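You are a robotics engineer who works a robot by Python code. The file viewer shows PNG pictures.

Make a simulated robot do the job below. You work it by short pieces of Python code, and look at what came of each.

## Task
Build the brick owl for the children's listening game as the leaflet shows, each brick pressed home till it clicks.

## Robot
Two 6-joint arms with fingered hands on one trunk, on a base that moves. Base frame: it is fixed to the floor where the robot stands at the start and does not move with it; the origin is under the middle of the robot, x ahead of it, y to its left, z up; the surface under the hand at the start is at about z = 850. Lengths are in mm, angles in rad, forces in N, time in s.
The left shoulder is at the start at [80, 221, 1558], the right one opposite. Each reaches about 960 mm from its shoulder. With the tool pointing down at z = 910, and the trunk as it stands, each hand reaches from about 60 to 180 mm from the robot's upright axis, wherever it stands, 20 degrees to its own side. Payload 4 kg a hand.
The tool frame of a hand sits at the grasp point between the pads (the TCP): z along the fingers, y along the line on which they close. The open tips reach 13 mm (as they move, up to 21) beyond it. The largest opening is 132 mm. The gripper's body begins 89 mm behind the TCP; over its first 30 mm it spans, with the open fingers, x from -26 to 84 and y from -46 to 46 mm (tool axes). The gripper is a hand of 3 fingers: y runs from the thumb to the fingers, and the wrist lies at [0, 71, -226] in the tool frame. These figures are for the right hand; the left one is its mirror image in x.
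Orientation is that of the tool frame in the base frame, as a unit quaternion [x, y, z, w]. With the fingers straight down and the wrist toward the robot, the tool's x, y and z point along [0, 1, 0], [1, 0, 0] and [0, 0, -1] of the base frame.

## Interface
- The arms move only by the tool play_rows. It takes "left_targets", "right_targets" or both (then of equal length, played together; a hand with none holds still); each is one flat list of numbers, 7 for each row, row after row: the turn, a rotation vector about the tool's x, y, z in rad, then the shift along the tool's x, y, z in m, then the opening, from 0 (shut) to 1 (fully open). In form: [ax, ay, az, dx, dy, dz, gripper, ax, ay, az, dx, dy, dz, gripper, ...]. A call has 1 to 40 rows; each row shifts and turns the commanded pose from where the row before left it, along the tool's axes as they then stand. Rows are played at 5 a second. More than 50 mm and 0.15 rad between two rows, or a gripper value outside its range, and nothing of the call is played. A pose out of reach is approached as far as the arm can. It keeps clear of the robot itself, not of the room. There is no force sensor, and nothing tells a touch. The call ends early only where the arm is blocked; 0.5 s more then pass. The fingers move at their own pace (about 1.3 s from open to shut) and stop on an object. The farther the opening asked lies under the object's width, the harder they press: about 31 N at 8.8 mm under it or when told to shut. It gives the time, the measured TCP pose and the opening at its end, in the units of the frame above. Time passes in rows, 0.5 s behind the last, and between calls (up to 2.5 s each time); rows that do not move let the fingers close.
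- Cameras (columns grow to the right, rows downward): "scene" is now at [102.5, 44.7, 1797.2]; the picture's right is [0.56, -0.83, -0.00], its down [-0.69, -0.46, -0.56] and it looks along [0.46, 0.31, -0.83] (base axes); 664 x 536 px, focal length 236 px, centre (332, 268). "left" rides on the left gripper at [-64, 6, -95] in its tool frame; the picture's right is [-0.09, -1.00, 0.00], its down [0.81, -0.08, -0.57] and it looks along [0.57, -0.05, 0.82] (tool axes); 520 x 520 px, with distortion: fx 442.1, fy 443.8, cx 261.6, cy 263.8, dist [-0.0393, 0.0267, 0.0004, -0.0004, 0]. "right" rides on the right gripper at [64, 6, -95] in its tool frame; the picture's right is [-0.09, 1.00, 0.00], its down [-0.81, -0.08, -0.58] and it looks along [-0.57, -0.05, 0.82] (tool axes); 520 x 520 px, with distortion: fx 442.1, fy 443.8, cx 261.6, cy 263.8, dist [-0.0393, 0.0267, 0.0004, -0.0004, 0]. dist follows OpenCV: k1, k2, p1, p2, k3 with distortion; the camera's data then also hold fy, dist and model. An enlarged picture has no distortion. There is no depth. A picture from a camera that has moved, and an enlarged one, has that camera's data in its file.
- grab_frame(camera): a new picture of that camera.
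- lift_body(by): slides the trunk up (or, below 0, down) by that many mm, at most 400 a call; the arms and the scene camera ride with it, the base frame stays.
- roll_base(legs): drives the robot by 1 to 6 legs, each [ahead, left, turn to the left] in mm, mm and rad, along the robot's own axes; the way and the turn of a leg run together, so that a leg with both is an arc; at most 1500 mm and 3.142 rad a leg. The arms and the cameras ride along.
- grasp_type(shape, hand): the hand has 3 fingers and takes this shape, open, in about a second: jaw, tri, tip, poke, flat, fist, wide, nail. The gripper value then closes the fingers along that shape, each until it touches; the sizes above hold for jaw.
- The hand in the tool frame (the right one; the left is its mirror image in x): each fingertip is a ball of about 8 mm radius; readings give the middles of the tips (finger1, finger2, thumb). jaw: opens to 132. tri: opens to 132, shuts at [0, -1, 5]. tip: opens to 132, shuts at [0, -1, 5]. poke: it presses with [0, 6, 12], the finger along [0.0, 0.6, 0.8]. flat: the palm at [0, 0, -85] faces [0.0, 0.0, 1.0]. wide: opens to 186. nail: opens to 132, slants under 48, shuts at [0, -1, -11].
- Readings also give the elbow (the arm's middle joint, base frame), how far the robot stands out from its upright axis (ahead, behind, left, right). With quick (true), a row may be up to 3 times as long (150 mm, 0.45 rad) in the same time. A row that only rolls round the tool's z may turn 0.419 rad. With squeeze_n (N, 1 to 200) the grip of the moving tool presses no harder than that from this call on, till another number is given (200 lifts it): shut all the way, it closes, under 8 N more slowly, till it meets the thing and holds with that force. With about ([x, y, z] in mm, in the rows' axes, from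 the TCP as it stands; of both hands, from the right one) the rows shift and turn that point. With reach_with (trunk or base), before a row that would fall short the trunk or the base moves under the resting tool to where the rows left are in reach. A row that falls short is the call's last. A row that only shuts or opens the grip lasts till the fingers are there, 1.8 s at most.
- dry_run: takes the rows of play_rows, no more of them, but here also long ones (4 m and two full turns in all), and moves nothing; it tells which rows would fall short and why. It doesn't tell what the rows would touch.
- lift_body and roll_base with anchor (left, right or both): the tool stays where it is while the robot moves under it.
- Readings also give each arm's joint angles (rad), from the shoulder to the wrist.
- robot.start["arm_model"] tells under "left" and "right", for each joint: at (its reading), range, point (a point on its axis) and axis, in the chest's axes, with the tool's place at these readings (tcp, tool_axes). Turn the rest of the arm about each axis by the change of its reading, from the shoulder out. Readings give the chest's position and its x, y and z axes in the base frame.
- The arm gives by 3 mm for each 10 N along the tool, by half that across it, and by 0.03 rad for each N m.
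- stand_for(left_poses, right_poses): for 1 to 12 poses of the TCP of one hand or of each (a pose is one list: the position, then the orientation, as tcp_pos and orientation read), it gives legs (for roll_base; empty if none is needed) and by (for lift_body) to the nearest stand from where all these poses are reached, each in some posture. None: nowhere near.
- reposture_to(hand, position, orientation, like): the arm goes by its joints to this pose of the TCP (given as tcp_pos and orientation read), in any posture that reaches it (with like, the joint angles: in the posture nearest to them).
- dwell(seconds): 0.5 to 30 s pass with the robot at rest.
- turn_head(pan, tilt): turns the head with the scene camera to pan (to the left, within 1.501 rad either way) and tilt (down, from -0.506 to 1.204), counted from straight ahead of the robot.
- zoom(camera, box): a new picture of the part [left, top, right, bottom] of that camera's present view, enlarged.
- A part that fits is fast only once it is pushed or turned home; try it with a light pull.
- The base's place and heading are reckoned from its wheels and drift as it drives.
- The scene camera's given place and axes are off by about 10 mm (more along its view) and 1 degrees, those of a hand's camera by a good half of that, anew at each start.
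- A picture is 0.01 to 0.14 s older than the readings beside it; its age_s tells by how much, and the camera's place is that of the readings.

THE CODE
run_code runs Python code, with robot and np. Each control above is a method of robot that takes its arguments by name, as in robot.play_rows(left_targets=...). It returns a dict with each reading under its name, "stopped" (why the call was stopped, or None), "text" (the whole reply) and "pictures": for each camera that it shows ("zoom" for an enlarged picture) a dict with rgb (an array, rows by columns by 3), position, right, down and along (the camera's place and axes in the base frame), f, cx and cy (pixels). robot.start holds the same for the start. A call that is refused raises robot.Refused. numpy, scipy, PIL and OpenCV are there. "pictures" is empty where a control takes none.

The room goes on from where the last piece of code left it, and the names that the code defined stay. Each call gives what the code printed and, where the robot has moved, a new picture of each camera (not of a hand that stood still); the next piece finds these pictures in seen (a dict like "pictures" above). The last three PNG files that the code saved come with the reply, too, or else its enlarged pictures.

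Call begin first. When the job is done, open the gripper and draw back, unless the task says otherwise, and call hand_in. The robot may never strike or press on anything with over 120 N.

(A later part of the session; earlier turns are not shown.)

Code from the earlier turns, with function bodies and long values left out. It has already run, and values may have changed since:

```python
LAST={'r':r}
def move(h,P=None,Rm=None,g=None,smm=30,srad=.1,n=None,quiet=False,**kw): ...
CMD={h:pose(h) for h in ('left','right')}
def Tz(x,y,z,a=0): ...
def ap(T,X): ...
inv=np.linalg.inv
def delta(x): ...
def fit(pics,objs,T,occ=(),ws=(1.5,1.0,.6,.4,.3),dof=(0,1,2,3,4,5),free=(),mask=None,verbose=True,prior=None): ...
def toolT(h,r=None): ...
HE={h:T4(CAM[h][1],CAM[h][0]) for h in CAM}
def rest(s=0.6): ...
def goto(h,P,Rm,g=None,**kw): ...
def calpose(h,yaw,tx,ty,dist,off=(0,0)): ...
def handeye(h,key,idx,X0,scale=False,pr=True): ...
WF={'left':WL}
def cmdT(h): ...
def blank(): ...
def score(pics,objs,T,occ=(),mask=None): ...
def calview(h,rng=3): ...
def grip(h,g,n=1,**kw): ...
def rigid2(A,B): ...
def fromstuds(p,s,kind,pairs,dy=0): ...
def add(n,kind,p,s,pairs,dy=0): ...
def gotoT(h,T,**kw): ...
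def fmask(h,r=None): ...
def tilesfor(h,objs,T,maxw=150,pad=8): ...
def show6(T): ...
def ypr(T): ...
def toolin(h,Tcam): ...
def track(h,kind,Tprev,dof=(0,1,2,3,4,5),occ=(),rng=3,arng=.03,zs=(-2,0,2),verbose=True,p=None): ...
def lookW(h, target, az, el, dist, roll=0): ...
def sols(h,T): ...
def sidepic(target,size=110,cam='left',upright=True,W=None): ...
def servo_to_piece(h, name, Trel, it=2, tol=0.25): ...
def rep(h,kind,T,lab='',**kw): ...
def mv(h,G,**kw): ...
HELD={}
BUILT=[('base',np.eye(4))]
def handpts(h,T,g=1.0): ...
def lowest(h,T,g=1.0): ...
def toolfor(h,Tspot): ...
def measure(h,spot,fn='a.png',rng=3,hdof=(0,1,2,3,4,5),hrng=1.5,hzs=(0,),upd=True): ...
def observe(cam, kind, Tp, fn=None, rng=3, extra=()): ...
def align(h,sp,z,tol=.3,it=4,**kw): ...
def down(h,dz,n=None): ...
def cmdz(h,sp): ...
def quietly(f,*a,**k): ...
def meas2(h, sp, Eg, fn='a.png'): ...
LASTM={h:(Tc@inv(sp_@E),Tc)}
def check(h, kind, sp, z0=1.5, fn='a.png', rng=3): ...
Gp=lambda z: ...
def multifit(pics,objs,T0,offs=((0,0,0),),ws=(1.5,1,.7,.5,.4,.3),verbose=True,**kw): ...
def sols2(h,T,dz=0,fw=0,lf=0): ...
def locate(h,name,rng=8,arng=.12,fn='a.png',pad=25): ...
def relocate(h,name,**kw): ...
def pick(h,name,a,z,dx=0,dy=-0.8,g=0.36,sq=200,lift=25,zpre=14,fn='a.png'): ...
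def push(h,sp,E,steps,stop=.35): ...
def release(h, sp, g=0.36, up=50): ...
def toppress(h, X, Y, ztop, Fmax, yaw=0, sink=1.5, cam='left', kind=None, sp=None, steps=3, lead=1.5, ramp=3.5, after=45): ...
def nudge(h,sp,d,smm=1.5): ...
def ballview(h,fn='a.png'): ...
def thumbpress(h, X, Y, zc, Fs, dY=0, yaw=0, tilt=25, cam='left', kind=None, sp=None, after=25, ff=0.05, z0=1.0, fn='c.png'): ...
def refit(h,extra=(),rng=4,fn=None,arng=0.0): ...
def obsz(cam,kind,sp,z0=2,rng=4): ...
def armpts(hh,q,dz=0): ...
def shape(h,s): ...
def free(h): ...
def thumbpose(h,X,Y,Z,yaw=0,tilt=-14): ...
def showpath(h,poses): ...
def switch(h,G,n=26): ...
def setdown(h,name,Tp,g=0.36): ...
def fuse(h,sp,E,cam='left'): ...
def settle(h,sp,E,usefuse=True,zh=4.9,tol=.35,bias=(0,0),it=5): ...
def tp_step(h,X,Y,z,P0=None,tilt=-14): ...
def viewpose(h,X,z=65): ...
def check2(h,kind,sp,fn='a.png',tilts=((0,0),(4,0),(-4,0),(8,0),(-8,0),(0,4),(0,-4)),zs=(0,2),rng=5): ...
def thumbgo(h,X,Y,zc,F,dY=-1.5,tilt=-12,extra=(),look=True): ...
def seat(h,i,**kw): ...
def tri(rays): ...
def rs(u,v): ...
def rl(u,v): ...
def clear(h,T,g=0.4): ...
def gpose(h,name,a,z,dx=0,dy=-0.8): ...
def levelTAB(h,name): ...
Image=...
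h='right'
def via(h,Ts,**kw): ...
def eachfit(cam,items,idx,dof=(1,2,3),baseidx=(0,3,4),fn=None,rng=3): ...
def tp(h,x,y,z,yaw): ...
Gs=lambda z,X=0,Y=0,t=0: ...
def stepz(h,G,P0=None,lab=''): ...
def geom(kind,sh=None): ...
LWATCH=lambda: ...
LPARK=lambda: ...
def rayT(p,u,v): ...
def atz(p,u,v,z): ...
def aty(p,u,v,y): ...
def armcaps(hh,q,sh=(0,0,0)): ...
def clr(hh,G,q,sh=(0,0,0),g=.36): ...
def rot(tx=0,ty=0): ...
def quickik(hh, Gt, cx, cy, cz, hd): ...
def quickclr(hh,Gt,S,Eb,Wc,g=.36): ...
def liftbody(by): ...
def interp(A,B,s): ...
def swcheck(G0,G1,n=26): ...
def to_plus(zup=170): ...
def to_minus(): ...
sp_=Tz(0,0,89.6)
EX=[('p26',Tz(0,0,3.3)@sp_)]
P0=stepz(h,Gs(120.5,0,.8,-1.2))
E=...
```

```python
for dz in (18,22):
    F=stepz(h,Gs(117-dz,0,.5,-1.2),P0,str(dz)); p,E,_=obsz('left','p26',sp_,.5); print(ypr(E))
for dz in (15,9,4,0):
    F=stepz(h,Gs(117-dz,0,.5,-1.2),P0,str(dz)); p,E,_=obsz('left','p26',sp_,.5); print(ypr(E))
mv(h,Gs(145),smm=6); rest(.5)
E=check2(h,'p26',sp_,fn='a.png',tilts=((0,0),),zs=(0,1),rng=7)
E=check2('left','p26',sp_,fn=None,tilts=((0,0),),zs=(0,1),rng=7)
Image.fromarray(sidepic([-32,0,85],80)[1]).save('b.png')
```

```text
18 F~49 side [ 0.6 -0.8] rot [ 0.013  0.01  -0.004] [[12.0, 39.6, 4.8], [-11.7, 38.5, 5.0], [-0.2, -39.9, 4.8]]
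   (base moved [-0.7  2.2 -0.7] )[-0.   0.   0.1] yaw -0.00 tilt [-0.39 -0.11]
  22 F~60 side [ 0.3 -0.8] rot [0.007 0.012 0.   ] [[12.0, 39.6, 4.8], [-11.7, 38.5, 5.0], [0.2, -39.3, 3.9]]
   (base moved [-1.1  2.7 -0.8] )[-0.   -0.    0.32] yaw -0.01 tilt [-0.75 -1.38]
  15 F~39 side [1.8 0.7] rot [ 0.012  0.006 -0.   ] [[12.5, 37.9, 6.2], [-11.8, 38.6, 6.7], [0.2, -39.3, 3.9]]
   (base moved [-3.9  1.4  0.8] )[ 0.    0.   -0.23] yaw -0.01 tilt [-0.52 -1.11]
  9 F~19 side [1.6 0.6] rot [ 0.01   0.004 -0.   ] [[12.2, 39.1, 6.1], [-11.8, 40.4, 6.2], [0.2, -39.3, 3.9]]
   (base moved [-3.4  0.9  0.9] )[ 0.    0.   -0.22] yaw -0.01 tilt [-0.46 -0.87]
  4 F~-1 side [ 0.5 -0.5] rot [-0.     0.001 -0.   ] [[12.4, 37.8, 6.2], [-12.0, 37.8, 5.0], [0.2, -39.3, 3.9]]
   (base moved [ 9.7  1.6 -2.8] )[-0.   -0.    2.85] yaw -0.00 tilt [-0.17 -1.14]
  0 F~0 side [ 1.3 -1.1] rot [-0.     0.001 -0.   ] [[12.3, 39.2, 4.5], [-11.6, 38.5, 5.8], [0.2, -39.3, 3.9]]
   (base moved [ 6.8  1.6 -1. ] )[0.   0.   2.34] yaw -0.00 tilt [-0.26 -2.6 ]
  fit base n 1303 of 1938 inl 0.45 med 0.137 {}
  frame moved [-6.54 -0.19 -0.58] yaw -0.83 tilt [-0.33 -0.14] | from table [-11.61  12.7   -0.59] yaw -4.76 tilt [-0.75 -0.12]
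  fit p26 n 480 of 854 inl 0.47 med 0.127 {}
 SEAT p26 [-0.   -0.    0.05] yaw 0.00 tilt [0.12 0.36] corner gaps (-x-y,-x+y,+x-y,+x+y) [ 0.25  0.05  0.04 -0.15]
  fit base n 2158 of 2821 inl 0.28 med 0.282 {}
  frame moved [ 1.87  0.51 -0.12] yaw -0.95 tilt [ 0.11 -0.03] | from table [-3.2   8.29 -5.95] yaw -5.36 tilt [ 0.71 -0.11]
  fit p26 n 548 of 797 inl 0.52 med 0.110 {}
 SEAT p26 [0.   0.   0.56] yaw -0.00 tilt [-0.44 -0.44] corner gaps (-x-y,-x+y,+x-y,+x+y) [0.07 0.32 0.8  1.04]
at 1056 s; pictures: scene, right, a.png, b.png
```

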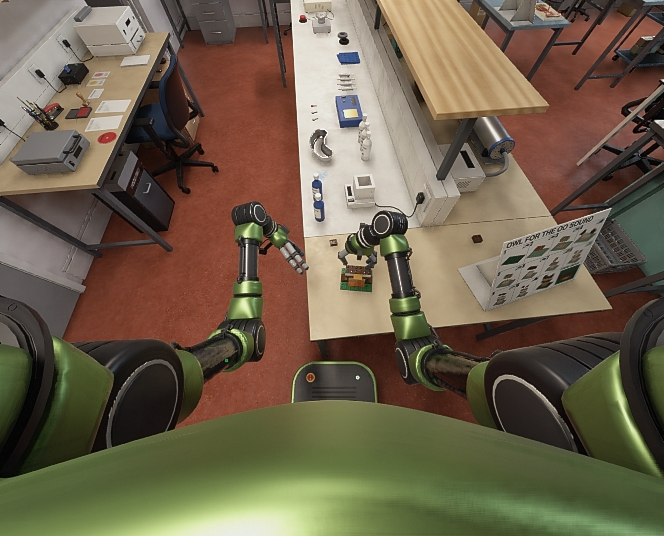

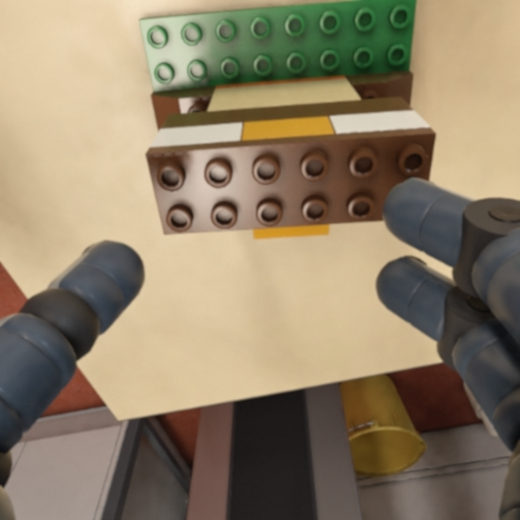

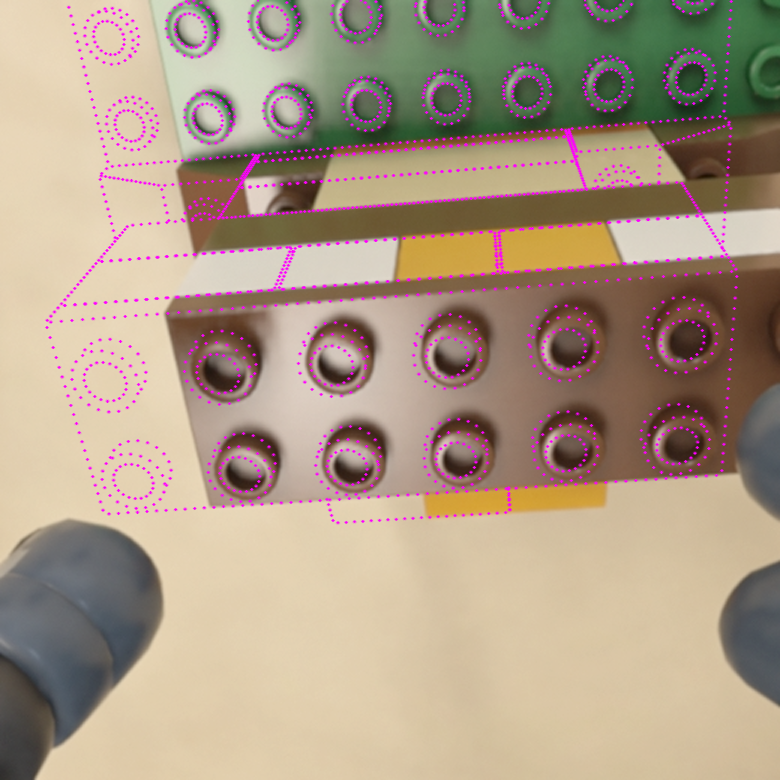

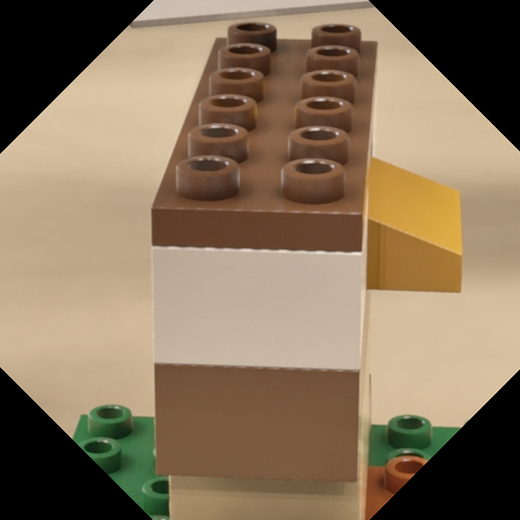

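```python
WF[h]=WF[h]@Tz(16,0,0); WF['left']=WF['left']@Tz(7.6,0,0)
E=check2(h,'p26',sp_,fn='a.png',tilts=((0,0),),zs=(0,1),rng=3)
E=check2('left','p26',sp_,fn='b.png',tilts=((0,0),),zs=(0,1),rng=3)
ALL=BUILT+[('p26',sp_)]
o=eachfit('left',ALL,(6,8,10))
```

```text
fit base n 1775 of 1931 inl 0.47 med 0.129 {}
  frame moved [-0.15  0.05  0.11] yaw -0.21 tilt [ 0.77 -0.  ] | from table [ 4.19 11.43 -0.27] yaw -4.97 tilt [ 0.02 -0.19]
  fit p26 n 696 of 776 inl 0.60 med 0.097 {}
 SEAT p26 [-0.    0.   -0.06] yaw 0.00 tilt [-0.39  0.61] corner gaps (-x-y,-x+y,+x-y,+x+y) [-0.21 -0.55  0.43  0.1 ]
  fit base n 2762 of 2822 inl 0.39 med 0.166 {}
  frame moved [ 0.38 -0.03  0.3 ] yaw -0.06 tilt [-0.2   0.04] | from table [ 4.74  7.52 -5.75] yaw -5.41 tilt [ 0.51 -0.05]
  fit p26 n 780 of 794 inl 0.65 med 0.081 {}
 SEAT p26 [-0.    0.    0.22] yaw -0.00 tilt [-0.27 -0.38] corner gaps (-x-y,-x+y,+x-y,+x+y) [-0.11  0.1   0.33  0.54]
  fit base n 1866 of 1896 inl 0.49 med 0.127 {}
ref moved [-0.26 -0.01 -0.02] yaw 0.03 tilt [ 0.15 -0.04]
  fit b26 n 136 of 141 inl 0.80 med 0.049 {}
6 b26 [0.   0.05 0.1 ] yaw 0.00 tilt [-0.  -0.1]
  fit white n 120 of 122 inl 0.87 med 0.051 {}
8 white [-0.    0.05  0.06] yaw 0.00 tilt [-0.    0.08]
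  fit p26 n 730 of 792 inl 0.55 med 0.106 {}
10 p26 [-0.    0.11  0.09] yaw 0.00 tilt [-0.   -0.57]
at 1056 s; pictures: a.png, b.png
```

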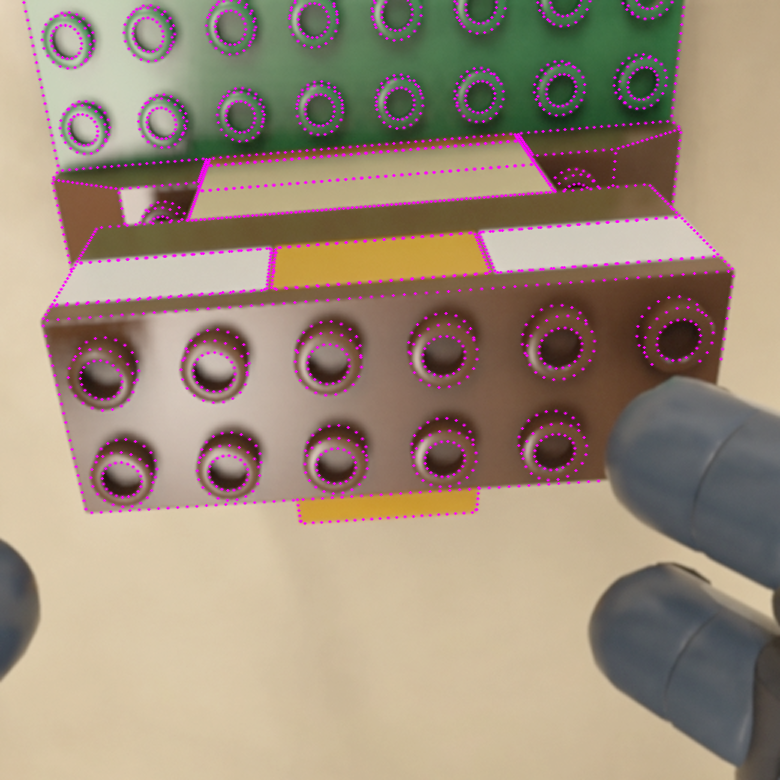

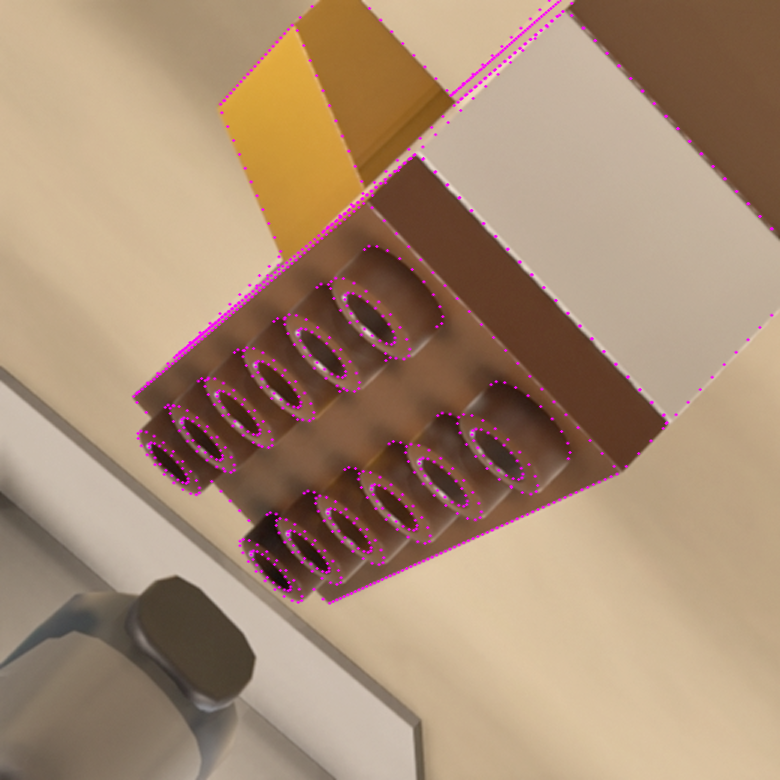

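```python
BUILT.append(('p26',sp_))
mv(h,Gs(170),smm=10); grip(h,.36)
print(sols(h,gpose(h,'s2',180,160)),sols(h,gpose(h,'s2',180,14.5)),[sols2(h,gpose(h,'s1',0,14.5),d) for d in (0,-30,-60,-90)])
via(h,[gpose(h,'s2',180,165),gpose(h,'s2',180,55)]); rest(.5)
p,T=locate(h,'s2',rng=10,arng=.12,pad=30); levelTAB(h,'s2')
T2=fit([p],'slope',T,mask=fmask(h),ws=(.8,.6,.4,.3),dof=(0,1,2,5),free=('lip',))
```

```text
[([-0.14, 0.44, 0.0, 1.41, 0.39, -1.27, 2.54], 0.46)] [([-0.14, 0.47, 0.0, 0.94, 0.5, -0.87, 2.32], 0.68)] [[], [], [([-0.24, 0.82, 0.0, 0.49, 0.72, -1.34, 1.45], 0.46)], [([-0.24, 0.76, 0.0, 0.7, 0.71, -1.45, 1.54], 0.56)]]
right t 1061.3 pos [653.4 660.7 905.5] dpos [-1.7 -2.3  1.1] drot [-0.003 -0.004 -0.003] w 47.9 q [-0.141, 0.412, 0.0, 1.164, 0.436, -1.012, 2.419] 
  coarse [-1. -6.  0.] 0.03 score 0.245
  fit slope n 273 of 281 inl 0.74 med 0.064 {}
  s2 [  4.31 182.19  -1.  ] yaw -134.72 tilt [0. 0.]
  fit slope n 273 of 281 inl 0.73 med 0.057 {'lip': np.float64(6.98)}
at 1062 s; pictures: scene, right, a.png
```

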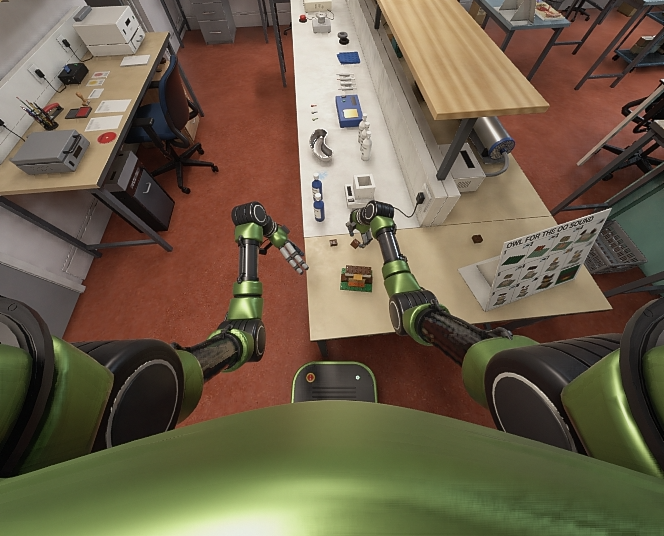

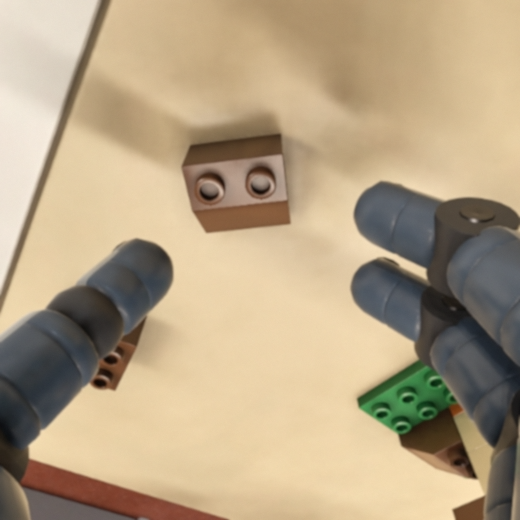

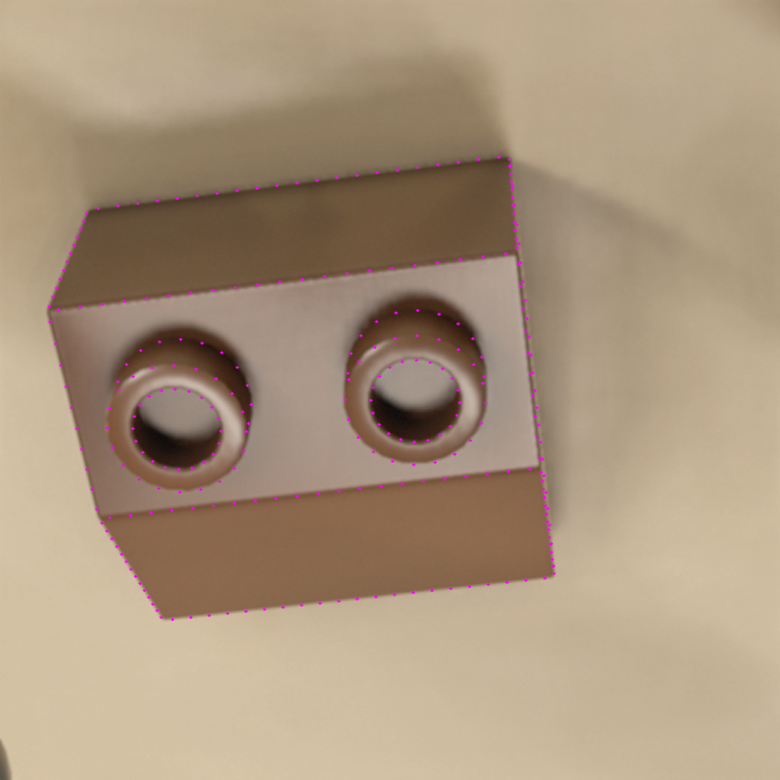

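```python
T=pick(h,'s2',180,14.3,dx=1.8,sq=7,lift=25,zpre=16)
tips=np.array(LAST['r']['right_fingertips']); print('tips in piece',ap(inv(HELD[h][1]),tips).round(1))
rest(1.5); p,T=rep(h,'slope',T,'wait')
Xp=(inv(WF[h])@cmdT(h)@HE[h]@T)[:3,3]; Image.fromarray(sidepic(Xp+[0,0,12],80)[1]).save('b.png')
```

```text
pre   [ 2.03 -0.58 29.38] yaw -0.05 tilt [-0. -0.]
 down  [ 1.65 -0.19 14.94] yaw -0.07 tilt [-0.  0.] [[12.1, 31.7, 5.3], [-12.0, 31.9, 4.1], [-0.2, -31.8, 4.4]]
 shut  [ 1.78 -0.67 14.68] yaw 0.53 tilt [0.32 0.39] 29.6 [[12.1, 21.9, 5.4], [-12.2, 20.3, 4.7], [0.3, -22.9, 2.8]]
  fit slope n 233 of 240 inl 0.71 med 0.046 {}
 lift  [ 1.36 -0.54 13.98] yaw 0.58 tilt [0.68 0.23] 29.6 [[12.1, 21.9, 5.4], [-12.2, 20.3, 4.7], [0.3, -22.9, 2.8]]
tips in piece [[-13.6  22.3   8.5]
 [ 10.7  21.    9.5]
 [ -1.4 -22.4  11.1]]
wait t 1070.7 [-1.36  0.54 13.95] yaw -179.47 tilt [-0.67 -0.15] w 29.6 [[12.1, 21.9, 5.4], [-12.2, 20.3, 4.7], [0.3, -22.9, 2.8]] [658.8, 666.4, 888.7]
at 1071 s; pictures: scene, right, a.png, b.png
```

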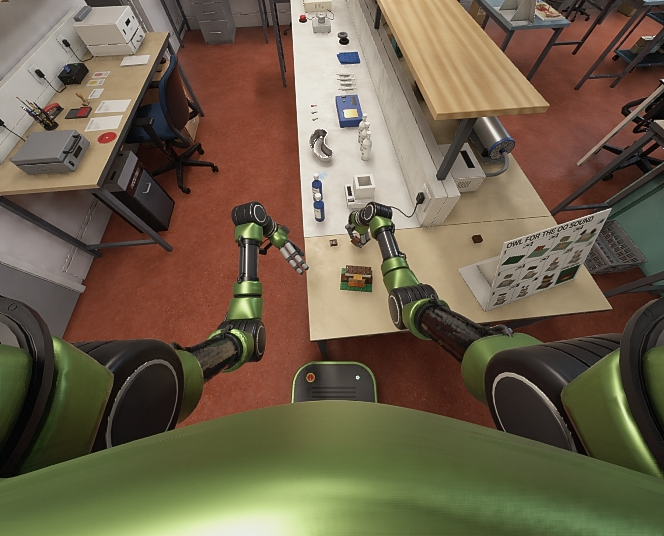

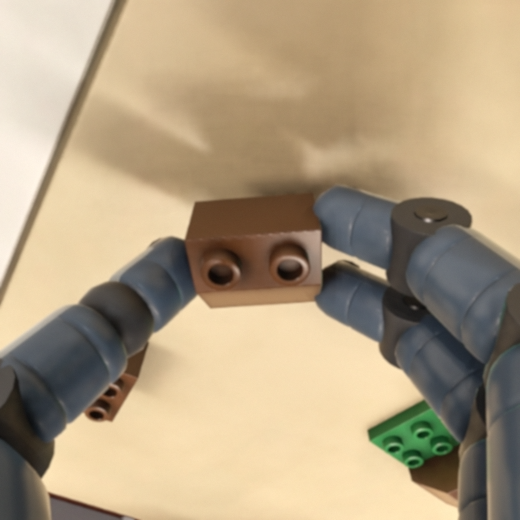

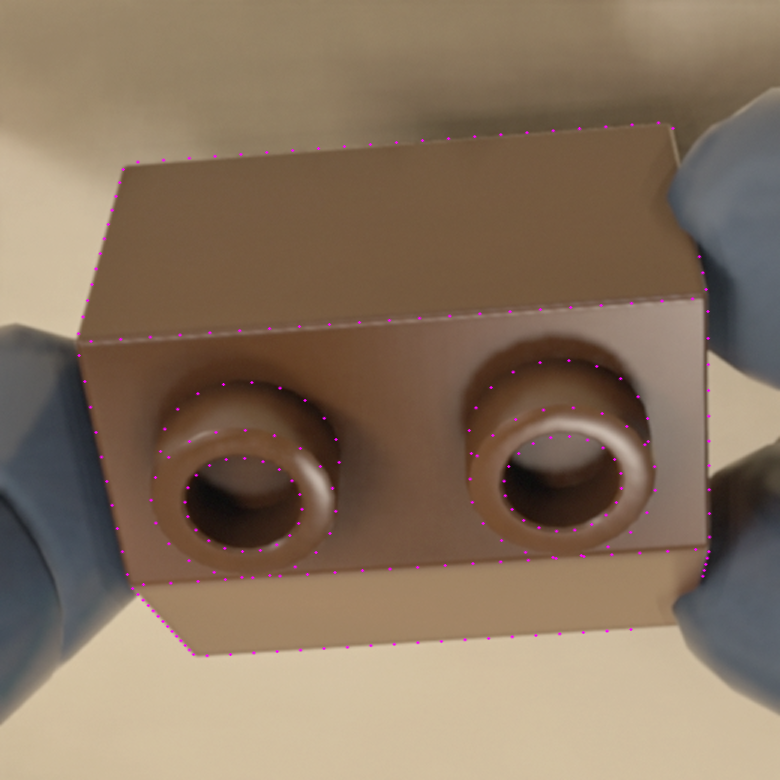

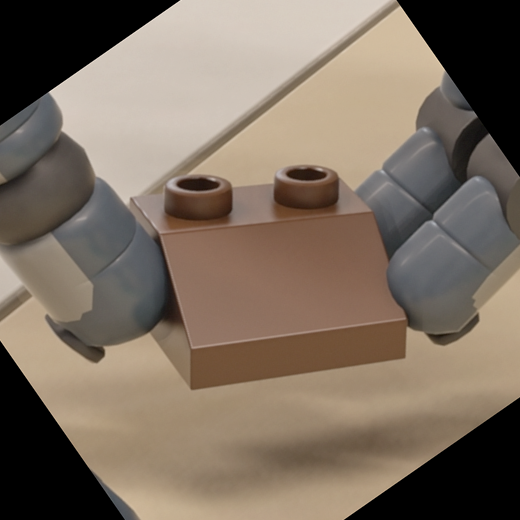

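```python
sp_=Tz(32,0,96,np.pi)
via(h,[tp(h,20,180,110,45),tp(h,150,140,110,55)]); to_minus(); rest(.5)
p,T=rep(h,'slope',inv(HE[h])@HELD[h][1],'after swing'); HELD[h]=('slope',HE[h]@T)
G1=toolfor(h,Tz(0,0,45)@sp_); print(sols(h,G1))
via(h,[tp(h,205,10,110,-60),tp(h,140,5,155,-25),G1]); mv(h,toolfor(h,Tz(0,0,22)@sp_),smm=8); rest(.5)
E=measure(h,sp_,fn='a.png',rng=4); E2=fuse(h,sp_,E)
Image.fromarray(sidepic([32,0,115],90)[1]).save('b.png')
```

```text
right t 1072.6 pos [646.5 515.7 959.4] dpos [-0.4 -1.7  1.3] drot [ 0.004  0.001 -0.005] w 29.6 q [0.155, 0.332, 0.0, 1.436, 0.623, -1.433, 2.061] 
right t 1074.0 pos [530.9 425.7 938.8] dpos [-1.4 -2.4  0.8] drot [-0.002  0.002 -0.   ] w 29.6 q [0.37, 0.047, 0.0, 1.754, 0.688, -1.641, 1.847] 
right t 1085.4 pos [530.9 426.8 937.5] dpos [-1.4 -1.3 -0.5] drot [-0.002  0.002 -0.001] w 29.5 q [0.028, 0.089, 0.0, 1.7, -0.714, -1.784, -1.658] 
after swing t 1085.9 [-1.56  0.53 14.4 ] yaw -179.62 tilt [-0.84 -0.25] w 29.5 [[12.1, 21.8, 4.9], [-12.2, 20.3, 4.7], [0.3, -22.9, 2.8]] [531.0, 426.8, 937.4]
[([-0.28, -0.03, 0.0, 2.02, -0.23, -1.34, -2.78], 0.22)]
right t 1089.1 pos [ 494.   600.6 1005. ] dpos [-0.8 -0.7  0.6] drot [-0.002 -0.001 -0.002] w 29.5 q [-0.286, -0.038, 0.0, 2.046, -0.237, -1.347, -2.78] 
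  fit slope n 234 of 240 inl 0.79 med 0.051 {}
  fit base n 1852 of 1852 inl 0.60 med 0.087 {}
 piece vs spot: [ 0.05  1.91 20.92] yaw -0.52 tilt [-1.06  0.54] | in hand [-1.34  0.48 14.41] yaw -179.49 tilt [-0.12 -0.41] w 29.5
  left [ 1.44  1.87 21.2 ] yaw -1.15 tilt [-0.29  0.51] 
  fused [-0.    1.88 21.01] yaw -0.52 tilt [-1.06  0.54]
at 1091 s; pictures: scene, right, a.png, b.png
```

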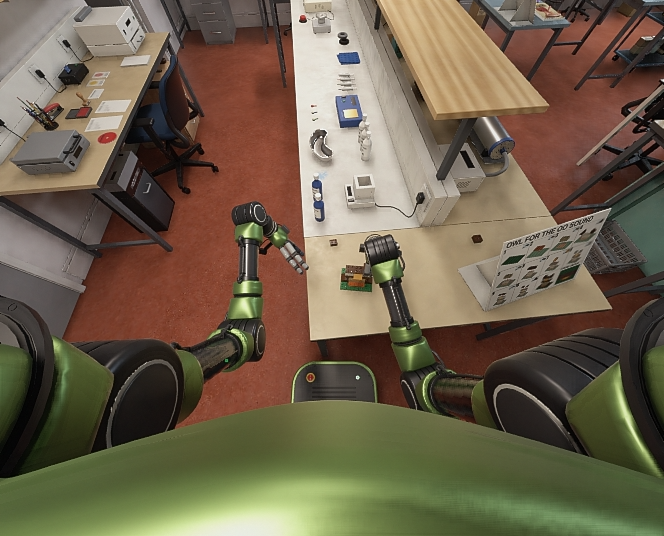

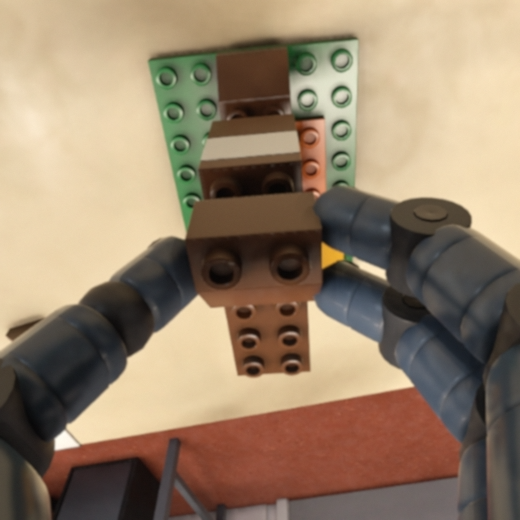

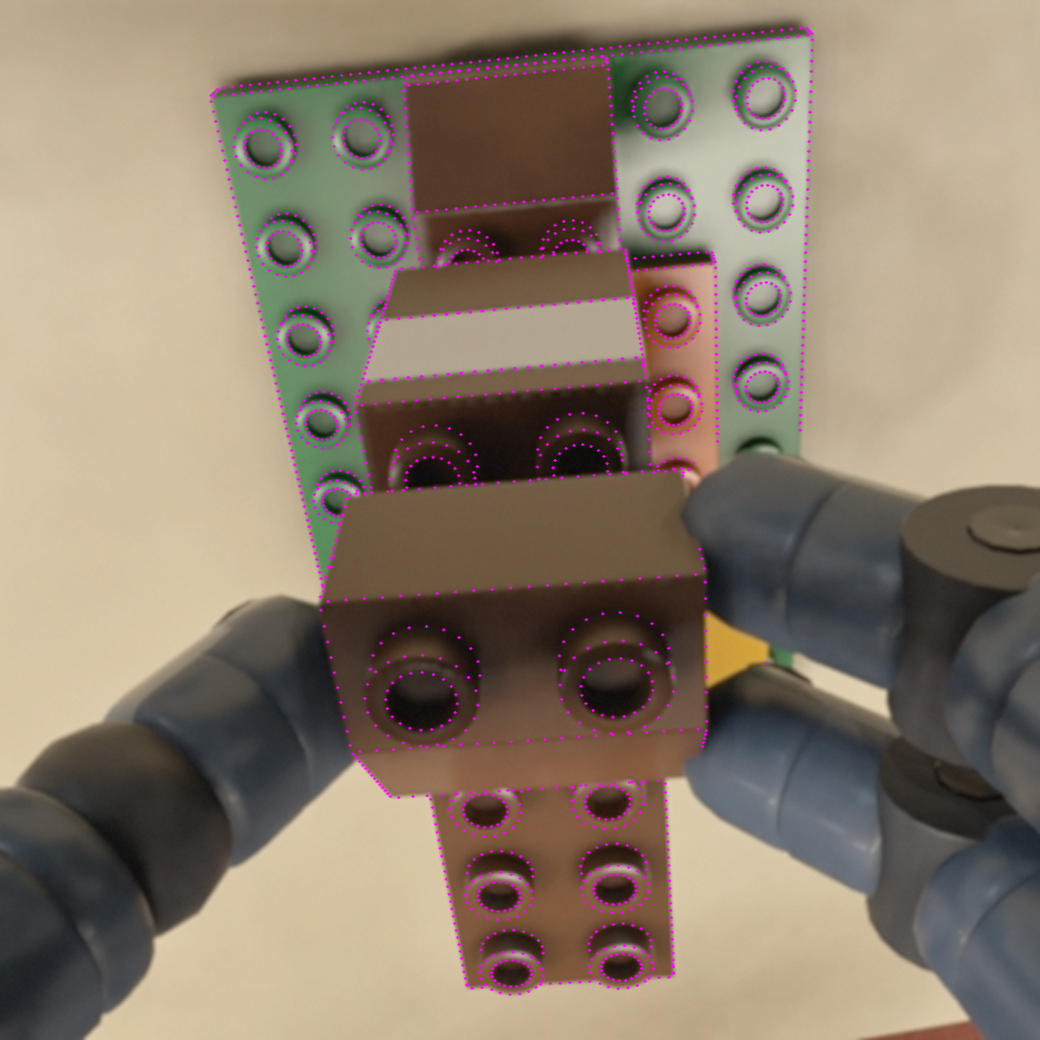

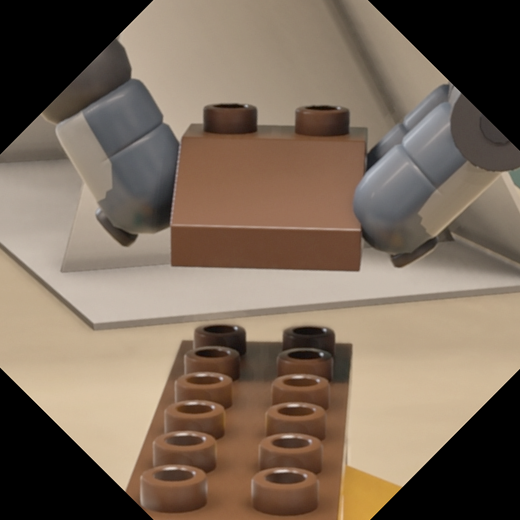

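```python
E=align(h,sp_,6.2,it=4); E2=fuse(h,sp_,E)
if np.abs(E2[:2,3]).max()<.6:
    E=push(h,sp_,E,(1.5,1.5,1.5,1.5))
Image.fromarray(sidepic([32,0,105],70)[1]).save('b.png')
```

```text
fit slope n 238 of 241 inl 0.80 med 0.046 {}
  fit base n 2153 of 1798 inl 0.68 med 0.070 {}
 piece vs spot: [-0.07  0.65  6.6 ] yaw 0.05 tilt [ 0.1  -0.09] | in hand [-1.32  0.48 14.39] yaw -179.56 tilt [-0.16 -0.34] w 29.5
  fit slope n 239 of 241 inl 0.78 med 0.047 {}
  fit base n 2156 of 1787 inl 0.67 med 0.075 {}
 piece vs spot: [ 0.19 -0.38  5.98] yaw 0.01 tilt [ 0.11 -0.07] | in hand [-1.34  0.49 14.41] yaw -179.52 tilt [-0.18 -0.36] w 29.5
  fit slope n 238 of 241 inl 0.79 med 0.049 {}
  fit base n 2131 of 1782 inl 0.68 med 0.073 {}
 piece vs spot: [-0.72 -0.47  6.41] yaw 0.07 tilt [ 0.13 -0.12] | in hand [-1.28  0.49 14.34] yaw -179.55 tilt [-0.21 -0.33] w 29.5
  fit slope n 240 of 241 inl 0.75 med 0.044 {}
  fit base n 2158 of 1805 inl 0.68 med 0.073 {}
 piece vs spot: [0.16 0.53 5.99] yaw 0.04 tilt [-0.26 -0.13] | in hand [-1.32  0.5  14.38] yaw -179.55 tilt [-0.18 -0.38] w 29.5
  left [1.38 0.47 6.36] yaw -0.57 tilt [ 0.31 -0.06] 
  fused [0.09 0.52 6.12] yaw 0.04 tilt [-0.26 -0.13]
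cmd 4.5 piece [0.33 0.41 4.57] yaw 0.06 tilt [-0.49 -0.11] | hand [-1.37  0.49 14.47] yaw -179.53 tilt [-0.13 -0.41] w 29.5 z 964.8
cmd 3.0 piece [-0.09  0.19  3.86] yaw 0.06 tilt [-0.06  0.04] | hand [-1.32  0.48 14.35] yaw -179.50 tilt [-0.55 -0.51] w 29.5 z 964.2
cmd 1.5 piece [0.02 0.12 3.52] yaw 0.10 tilt [0.04 0.06] | hand [-1.32  0.44 14.08] yaw -179.50 tilt [-0.62 -0.54] w 29.5 z 964.5
cmd -0.0 piece [-0.07  0.11  3.44] yaw 0.04 tilt [-0.14 -0.33] | hand [-1.22  0.52 13.59] yaw -179.44 tilt [-0.45 -0.1 ] w 29.7 z 965.2
at 1100 s; pictures: scene, right, a.png, b.png
```

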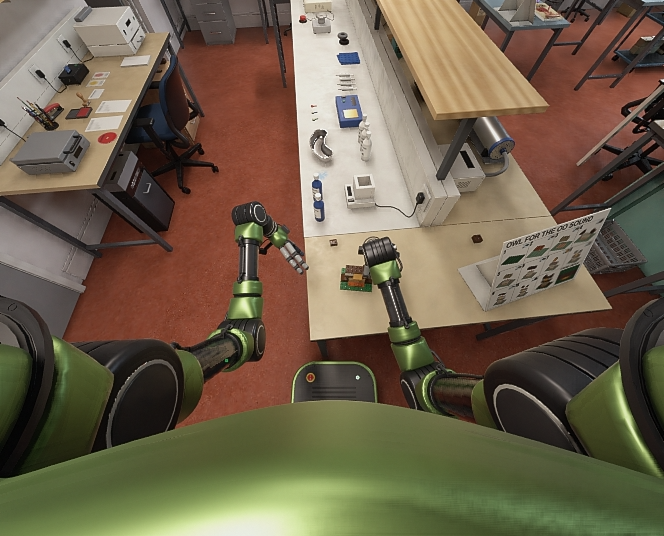

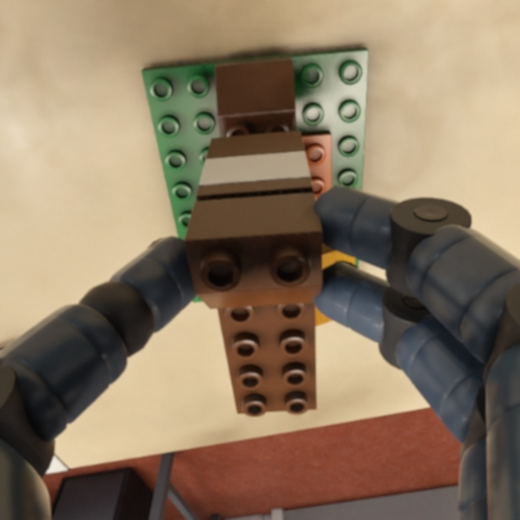

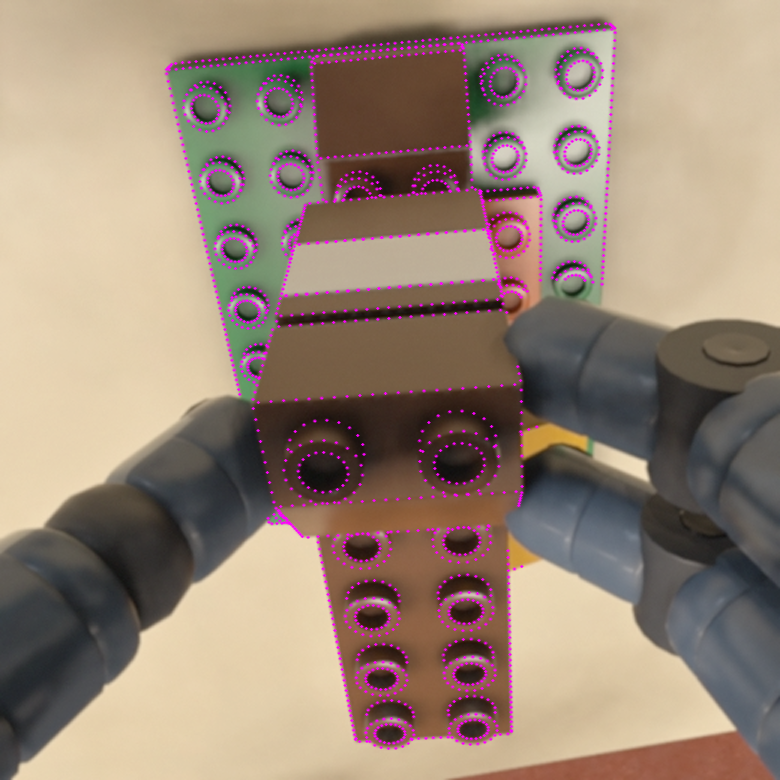

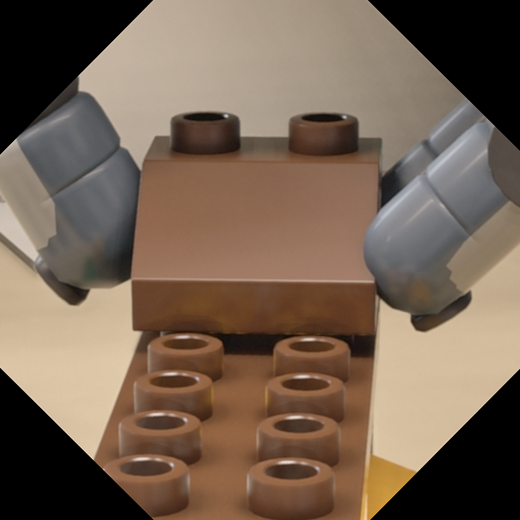

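```python
for dz in (1.2,1.2):
    down(h,dz); E=meas2(h,sp_,E,fn=None)
    if np.abs(E[:2,2]).max()>.03: break
grip(h,0.0,3,squeeze_n=20); E=meas2(h,sp_,E,fn=None)
print(ap(inv(HE[h]@LASTM[h][1]),np.array(LAST['r']['right_fingertips'])).round(1))
Image.fromarray(sidepic([32,0,105],70)[1]).save('b.png')
```

```text
cmd -1.2 piece [-0.06  0.15  3.38] yaw 0.04 tilt [-0.17 -0.26] | hand [-1.22  0.49 13.5 ] yaw -179.46 tilt [-0.43 -0.15] w 29.7 z 965.0
cmd -2.4 piece [-0.08  0.12  3.25] yaw 0.08 tilt [-0.53 -0.27] | hand [-1.23  0.4  13.09] yaw -179.47 tilt [-0.07 -0.11] w 29.8 z 962.4
cmd -2.4 piece [-0.12  0.12  3.17] yaw 0.09 tilt [-0.42  0.  ] | hand [-1.2   0.19 12.54] yaw -179.52 tilt [-0.2  -0.41] w 30.6 z 962.3
[[-13.8  22.    9. ]
 [ 11.4  20.7   8.4]
 [ -0.8 -22.3   9.5]]
at 1103 s; pictures: scene, b.png
```

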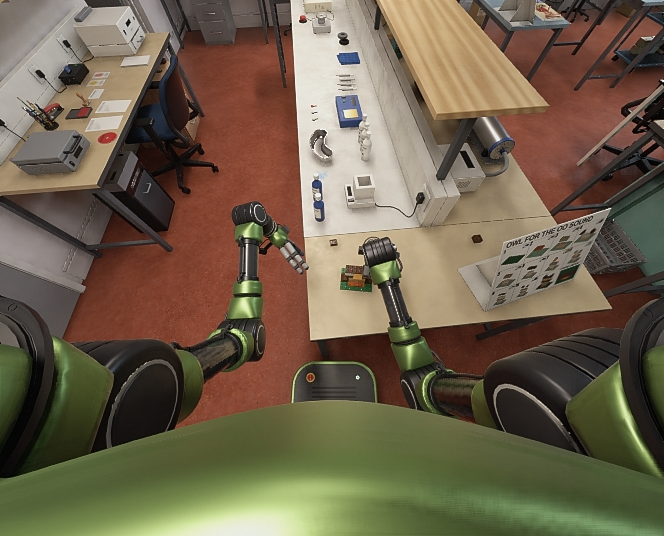

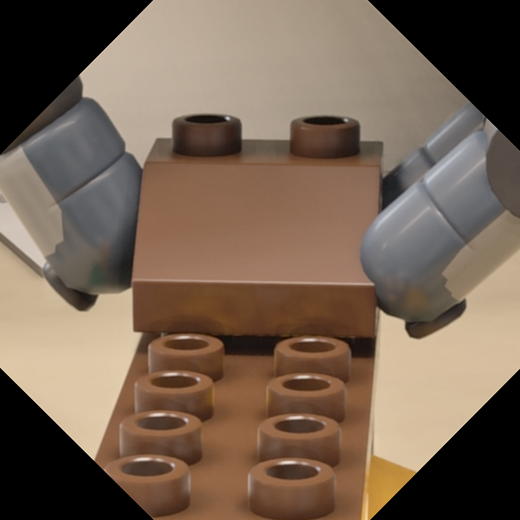

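```python
for dz in (1.5,1.5,1.5,1.5,1.5):
    down(h,dz); E=meas2(h,sp_,E)
    if E[2,3]<.2 or np.abs(E[:2,2]).max()>.06: break
print(ap(inv(HE[h]@LASTM[h][1]),np.array(LAST['r']['right_fingertips'])).round(1))
Image.fromarray(sidepic([32,0,103],70)[1]).save('b.png')
```

```text
cmd -3.9 piece [-0.04  0.1   2.95] yaw 0.05 tilt [-0.14  0.47] | hand [-1.2   0.23 12.31] yaw -179.50 tilt [-0.46 -0.75] w 30.7 z 961.9
cmd -5.4 piece [0.06 0.13 1.09] yaw 0.05 tilt [-0.01  0.41] | hand [-1.23  0.11 12.32] yaw -179.48 tilt [-0.51 -0.76] w 30.7 z 960.3
cmd -6.9 piece [-0.03  0.13  0.63] yaw 0.08 tilt [-0.1   0.57] | hand [-1.22  0.17 12.3 ] yaw -179.51 tilt [-0.47 -0.86] w 30.7 z 959.8
cmd -8.4 piece [-0.01  0.05  0.2 ] yaw 0.10 tilt [-0.23  0.01] | hand [-1.25  0.11 12.09] yaw -179.49 tilt [-0.36 -0.38] w 30.7 z 958.6
[[-13.8  21.9   8.6]
 [ 11.4  20.7   8. ]
 [ -0.8 -22.4   9. ]]
at 1107 s; pictures: scene, right, a.png, b.png
```

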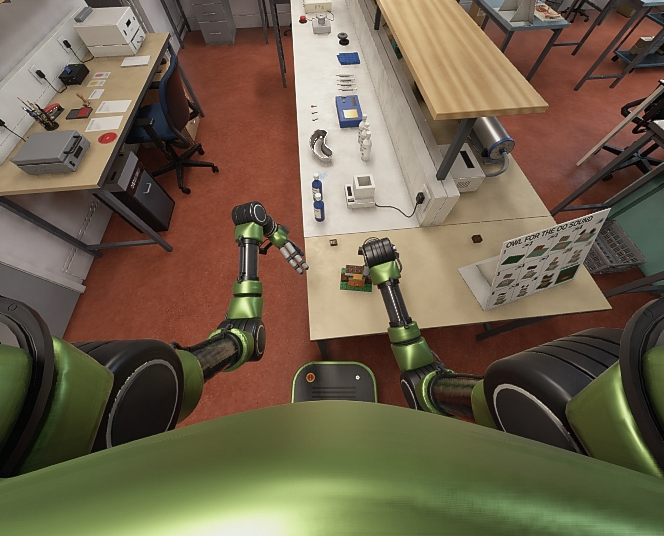

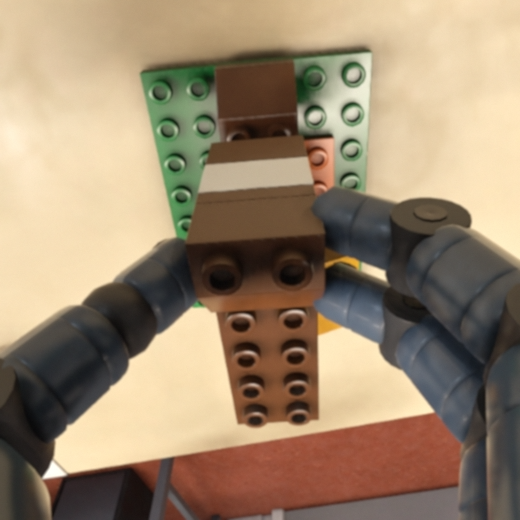

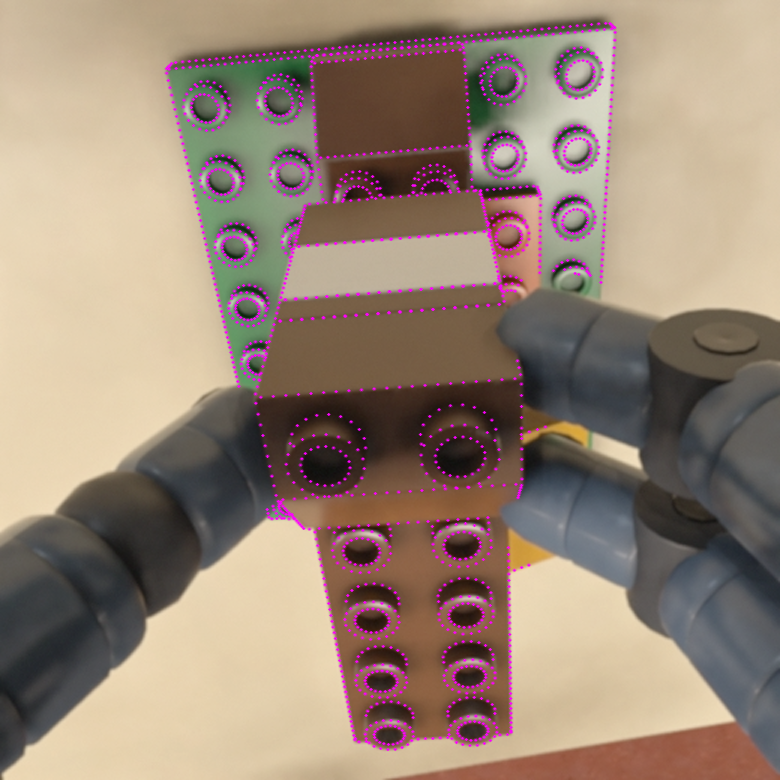

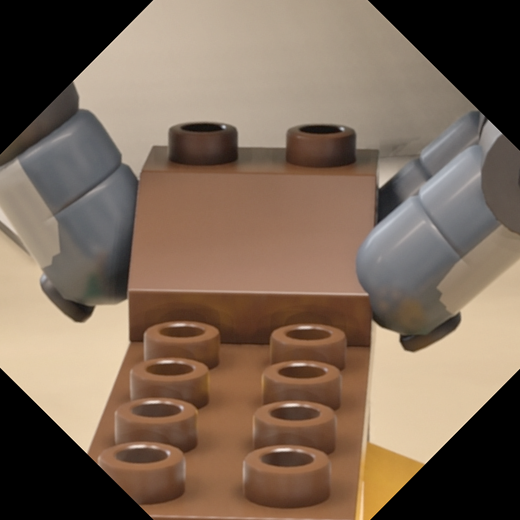

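```python
down(h,2); E=meas2(h,sp_,E,fn=None)
release(h,sp_,g=0.36,up=40); rest(.5); HELD.pop(h,None)
E=check2(h,'slope',sp_,fn='a.png',tilts=((0,0),(2,0),(-2,0),(0,2),(0,-2)),zs=(0,1))
E=check2('left','slope',sp_,fn=None,tilts=((0,0),(2,0),(-2,0)),zs=(0,1))
Image.fromarray(sidepic([16,0,100],55)[1]).save('b.png')
```

```text
cmd -10.4 piece [-0.49 -0.01  0.63] yaw 0.02 tilt [-0.04  0.24] | hand [-7.800e-01  1.000e-02  1.136e+01] yaw -179.41 tilt [-0.54 -0.61] w 30.7 z 958.3
  fit base n 2155 of 2320 inl 0.50 med 0.121 {}
  frame moved [ 0.46  0.17 -1.38] yaw -0.14 tilt [-0.12 -0.01] | from table [ 5.18 13.53  0.12] yaw -4.82 tilt [-0.42 -0.17]
  fit slope n 245 of 259 inl 0.78 med 0.073 {}
 SEAT slope [0.01 0.   0.34] yaw -0.00 tilt [-0.43  0.45] corner gaps (-x-y,-x+y,+x-y,+x+y) [0.35 0.1  0.58 0.34]
  fit base n 3354 of 3403 inl 0.38 med 0.173 {}
  frame moved [-0.77 -0.12 -0.03] yaw -0.07 tilt [ 0.06 -0.03] | from table [ 4.05  7.52 -5.75] yaw -5.45 tilt [ 0.59 -0.08]
  fit slope n 244 of 250 inl 0.59 med 0.091 {}
 SEAT slope [-0.    0.01  0.16] yaw 0.01 tilt [0.52 0.23] corner gaps (-x-y,-x+y,+x-y,+x+y) [ 0.37  0.25  0.08 -0.04]
at 1112 s; pictures: scene, right, a.png, b.png
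```

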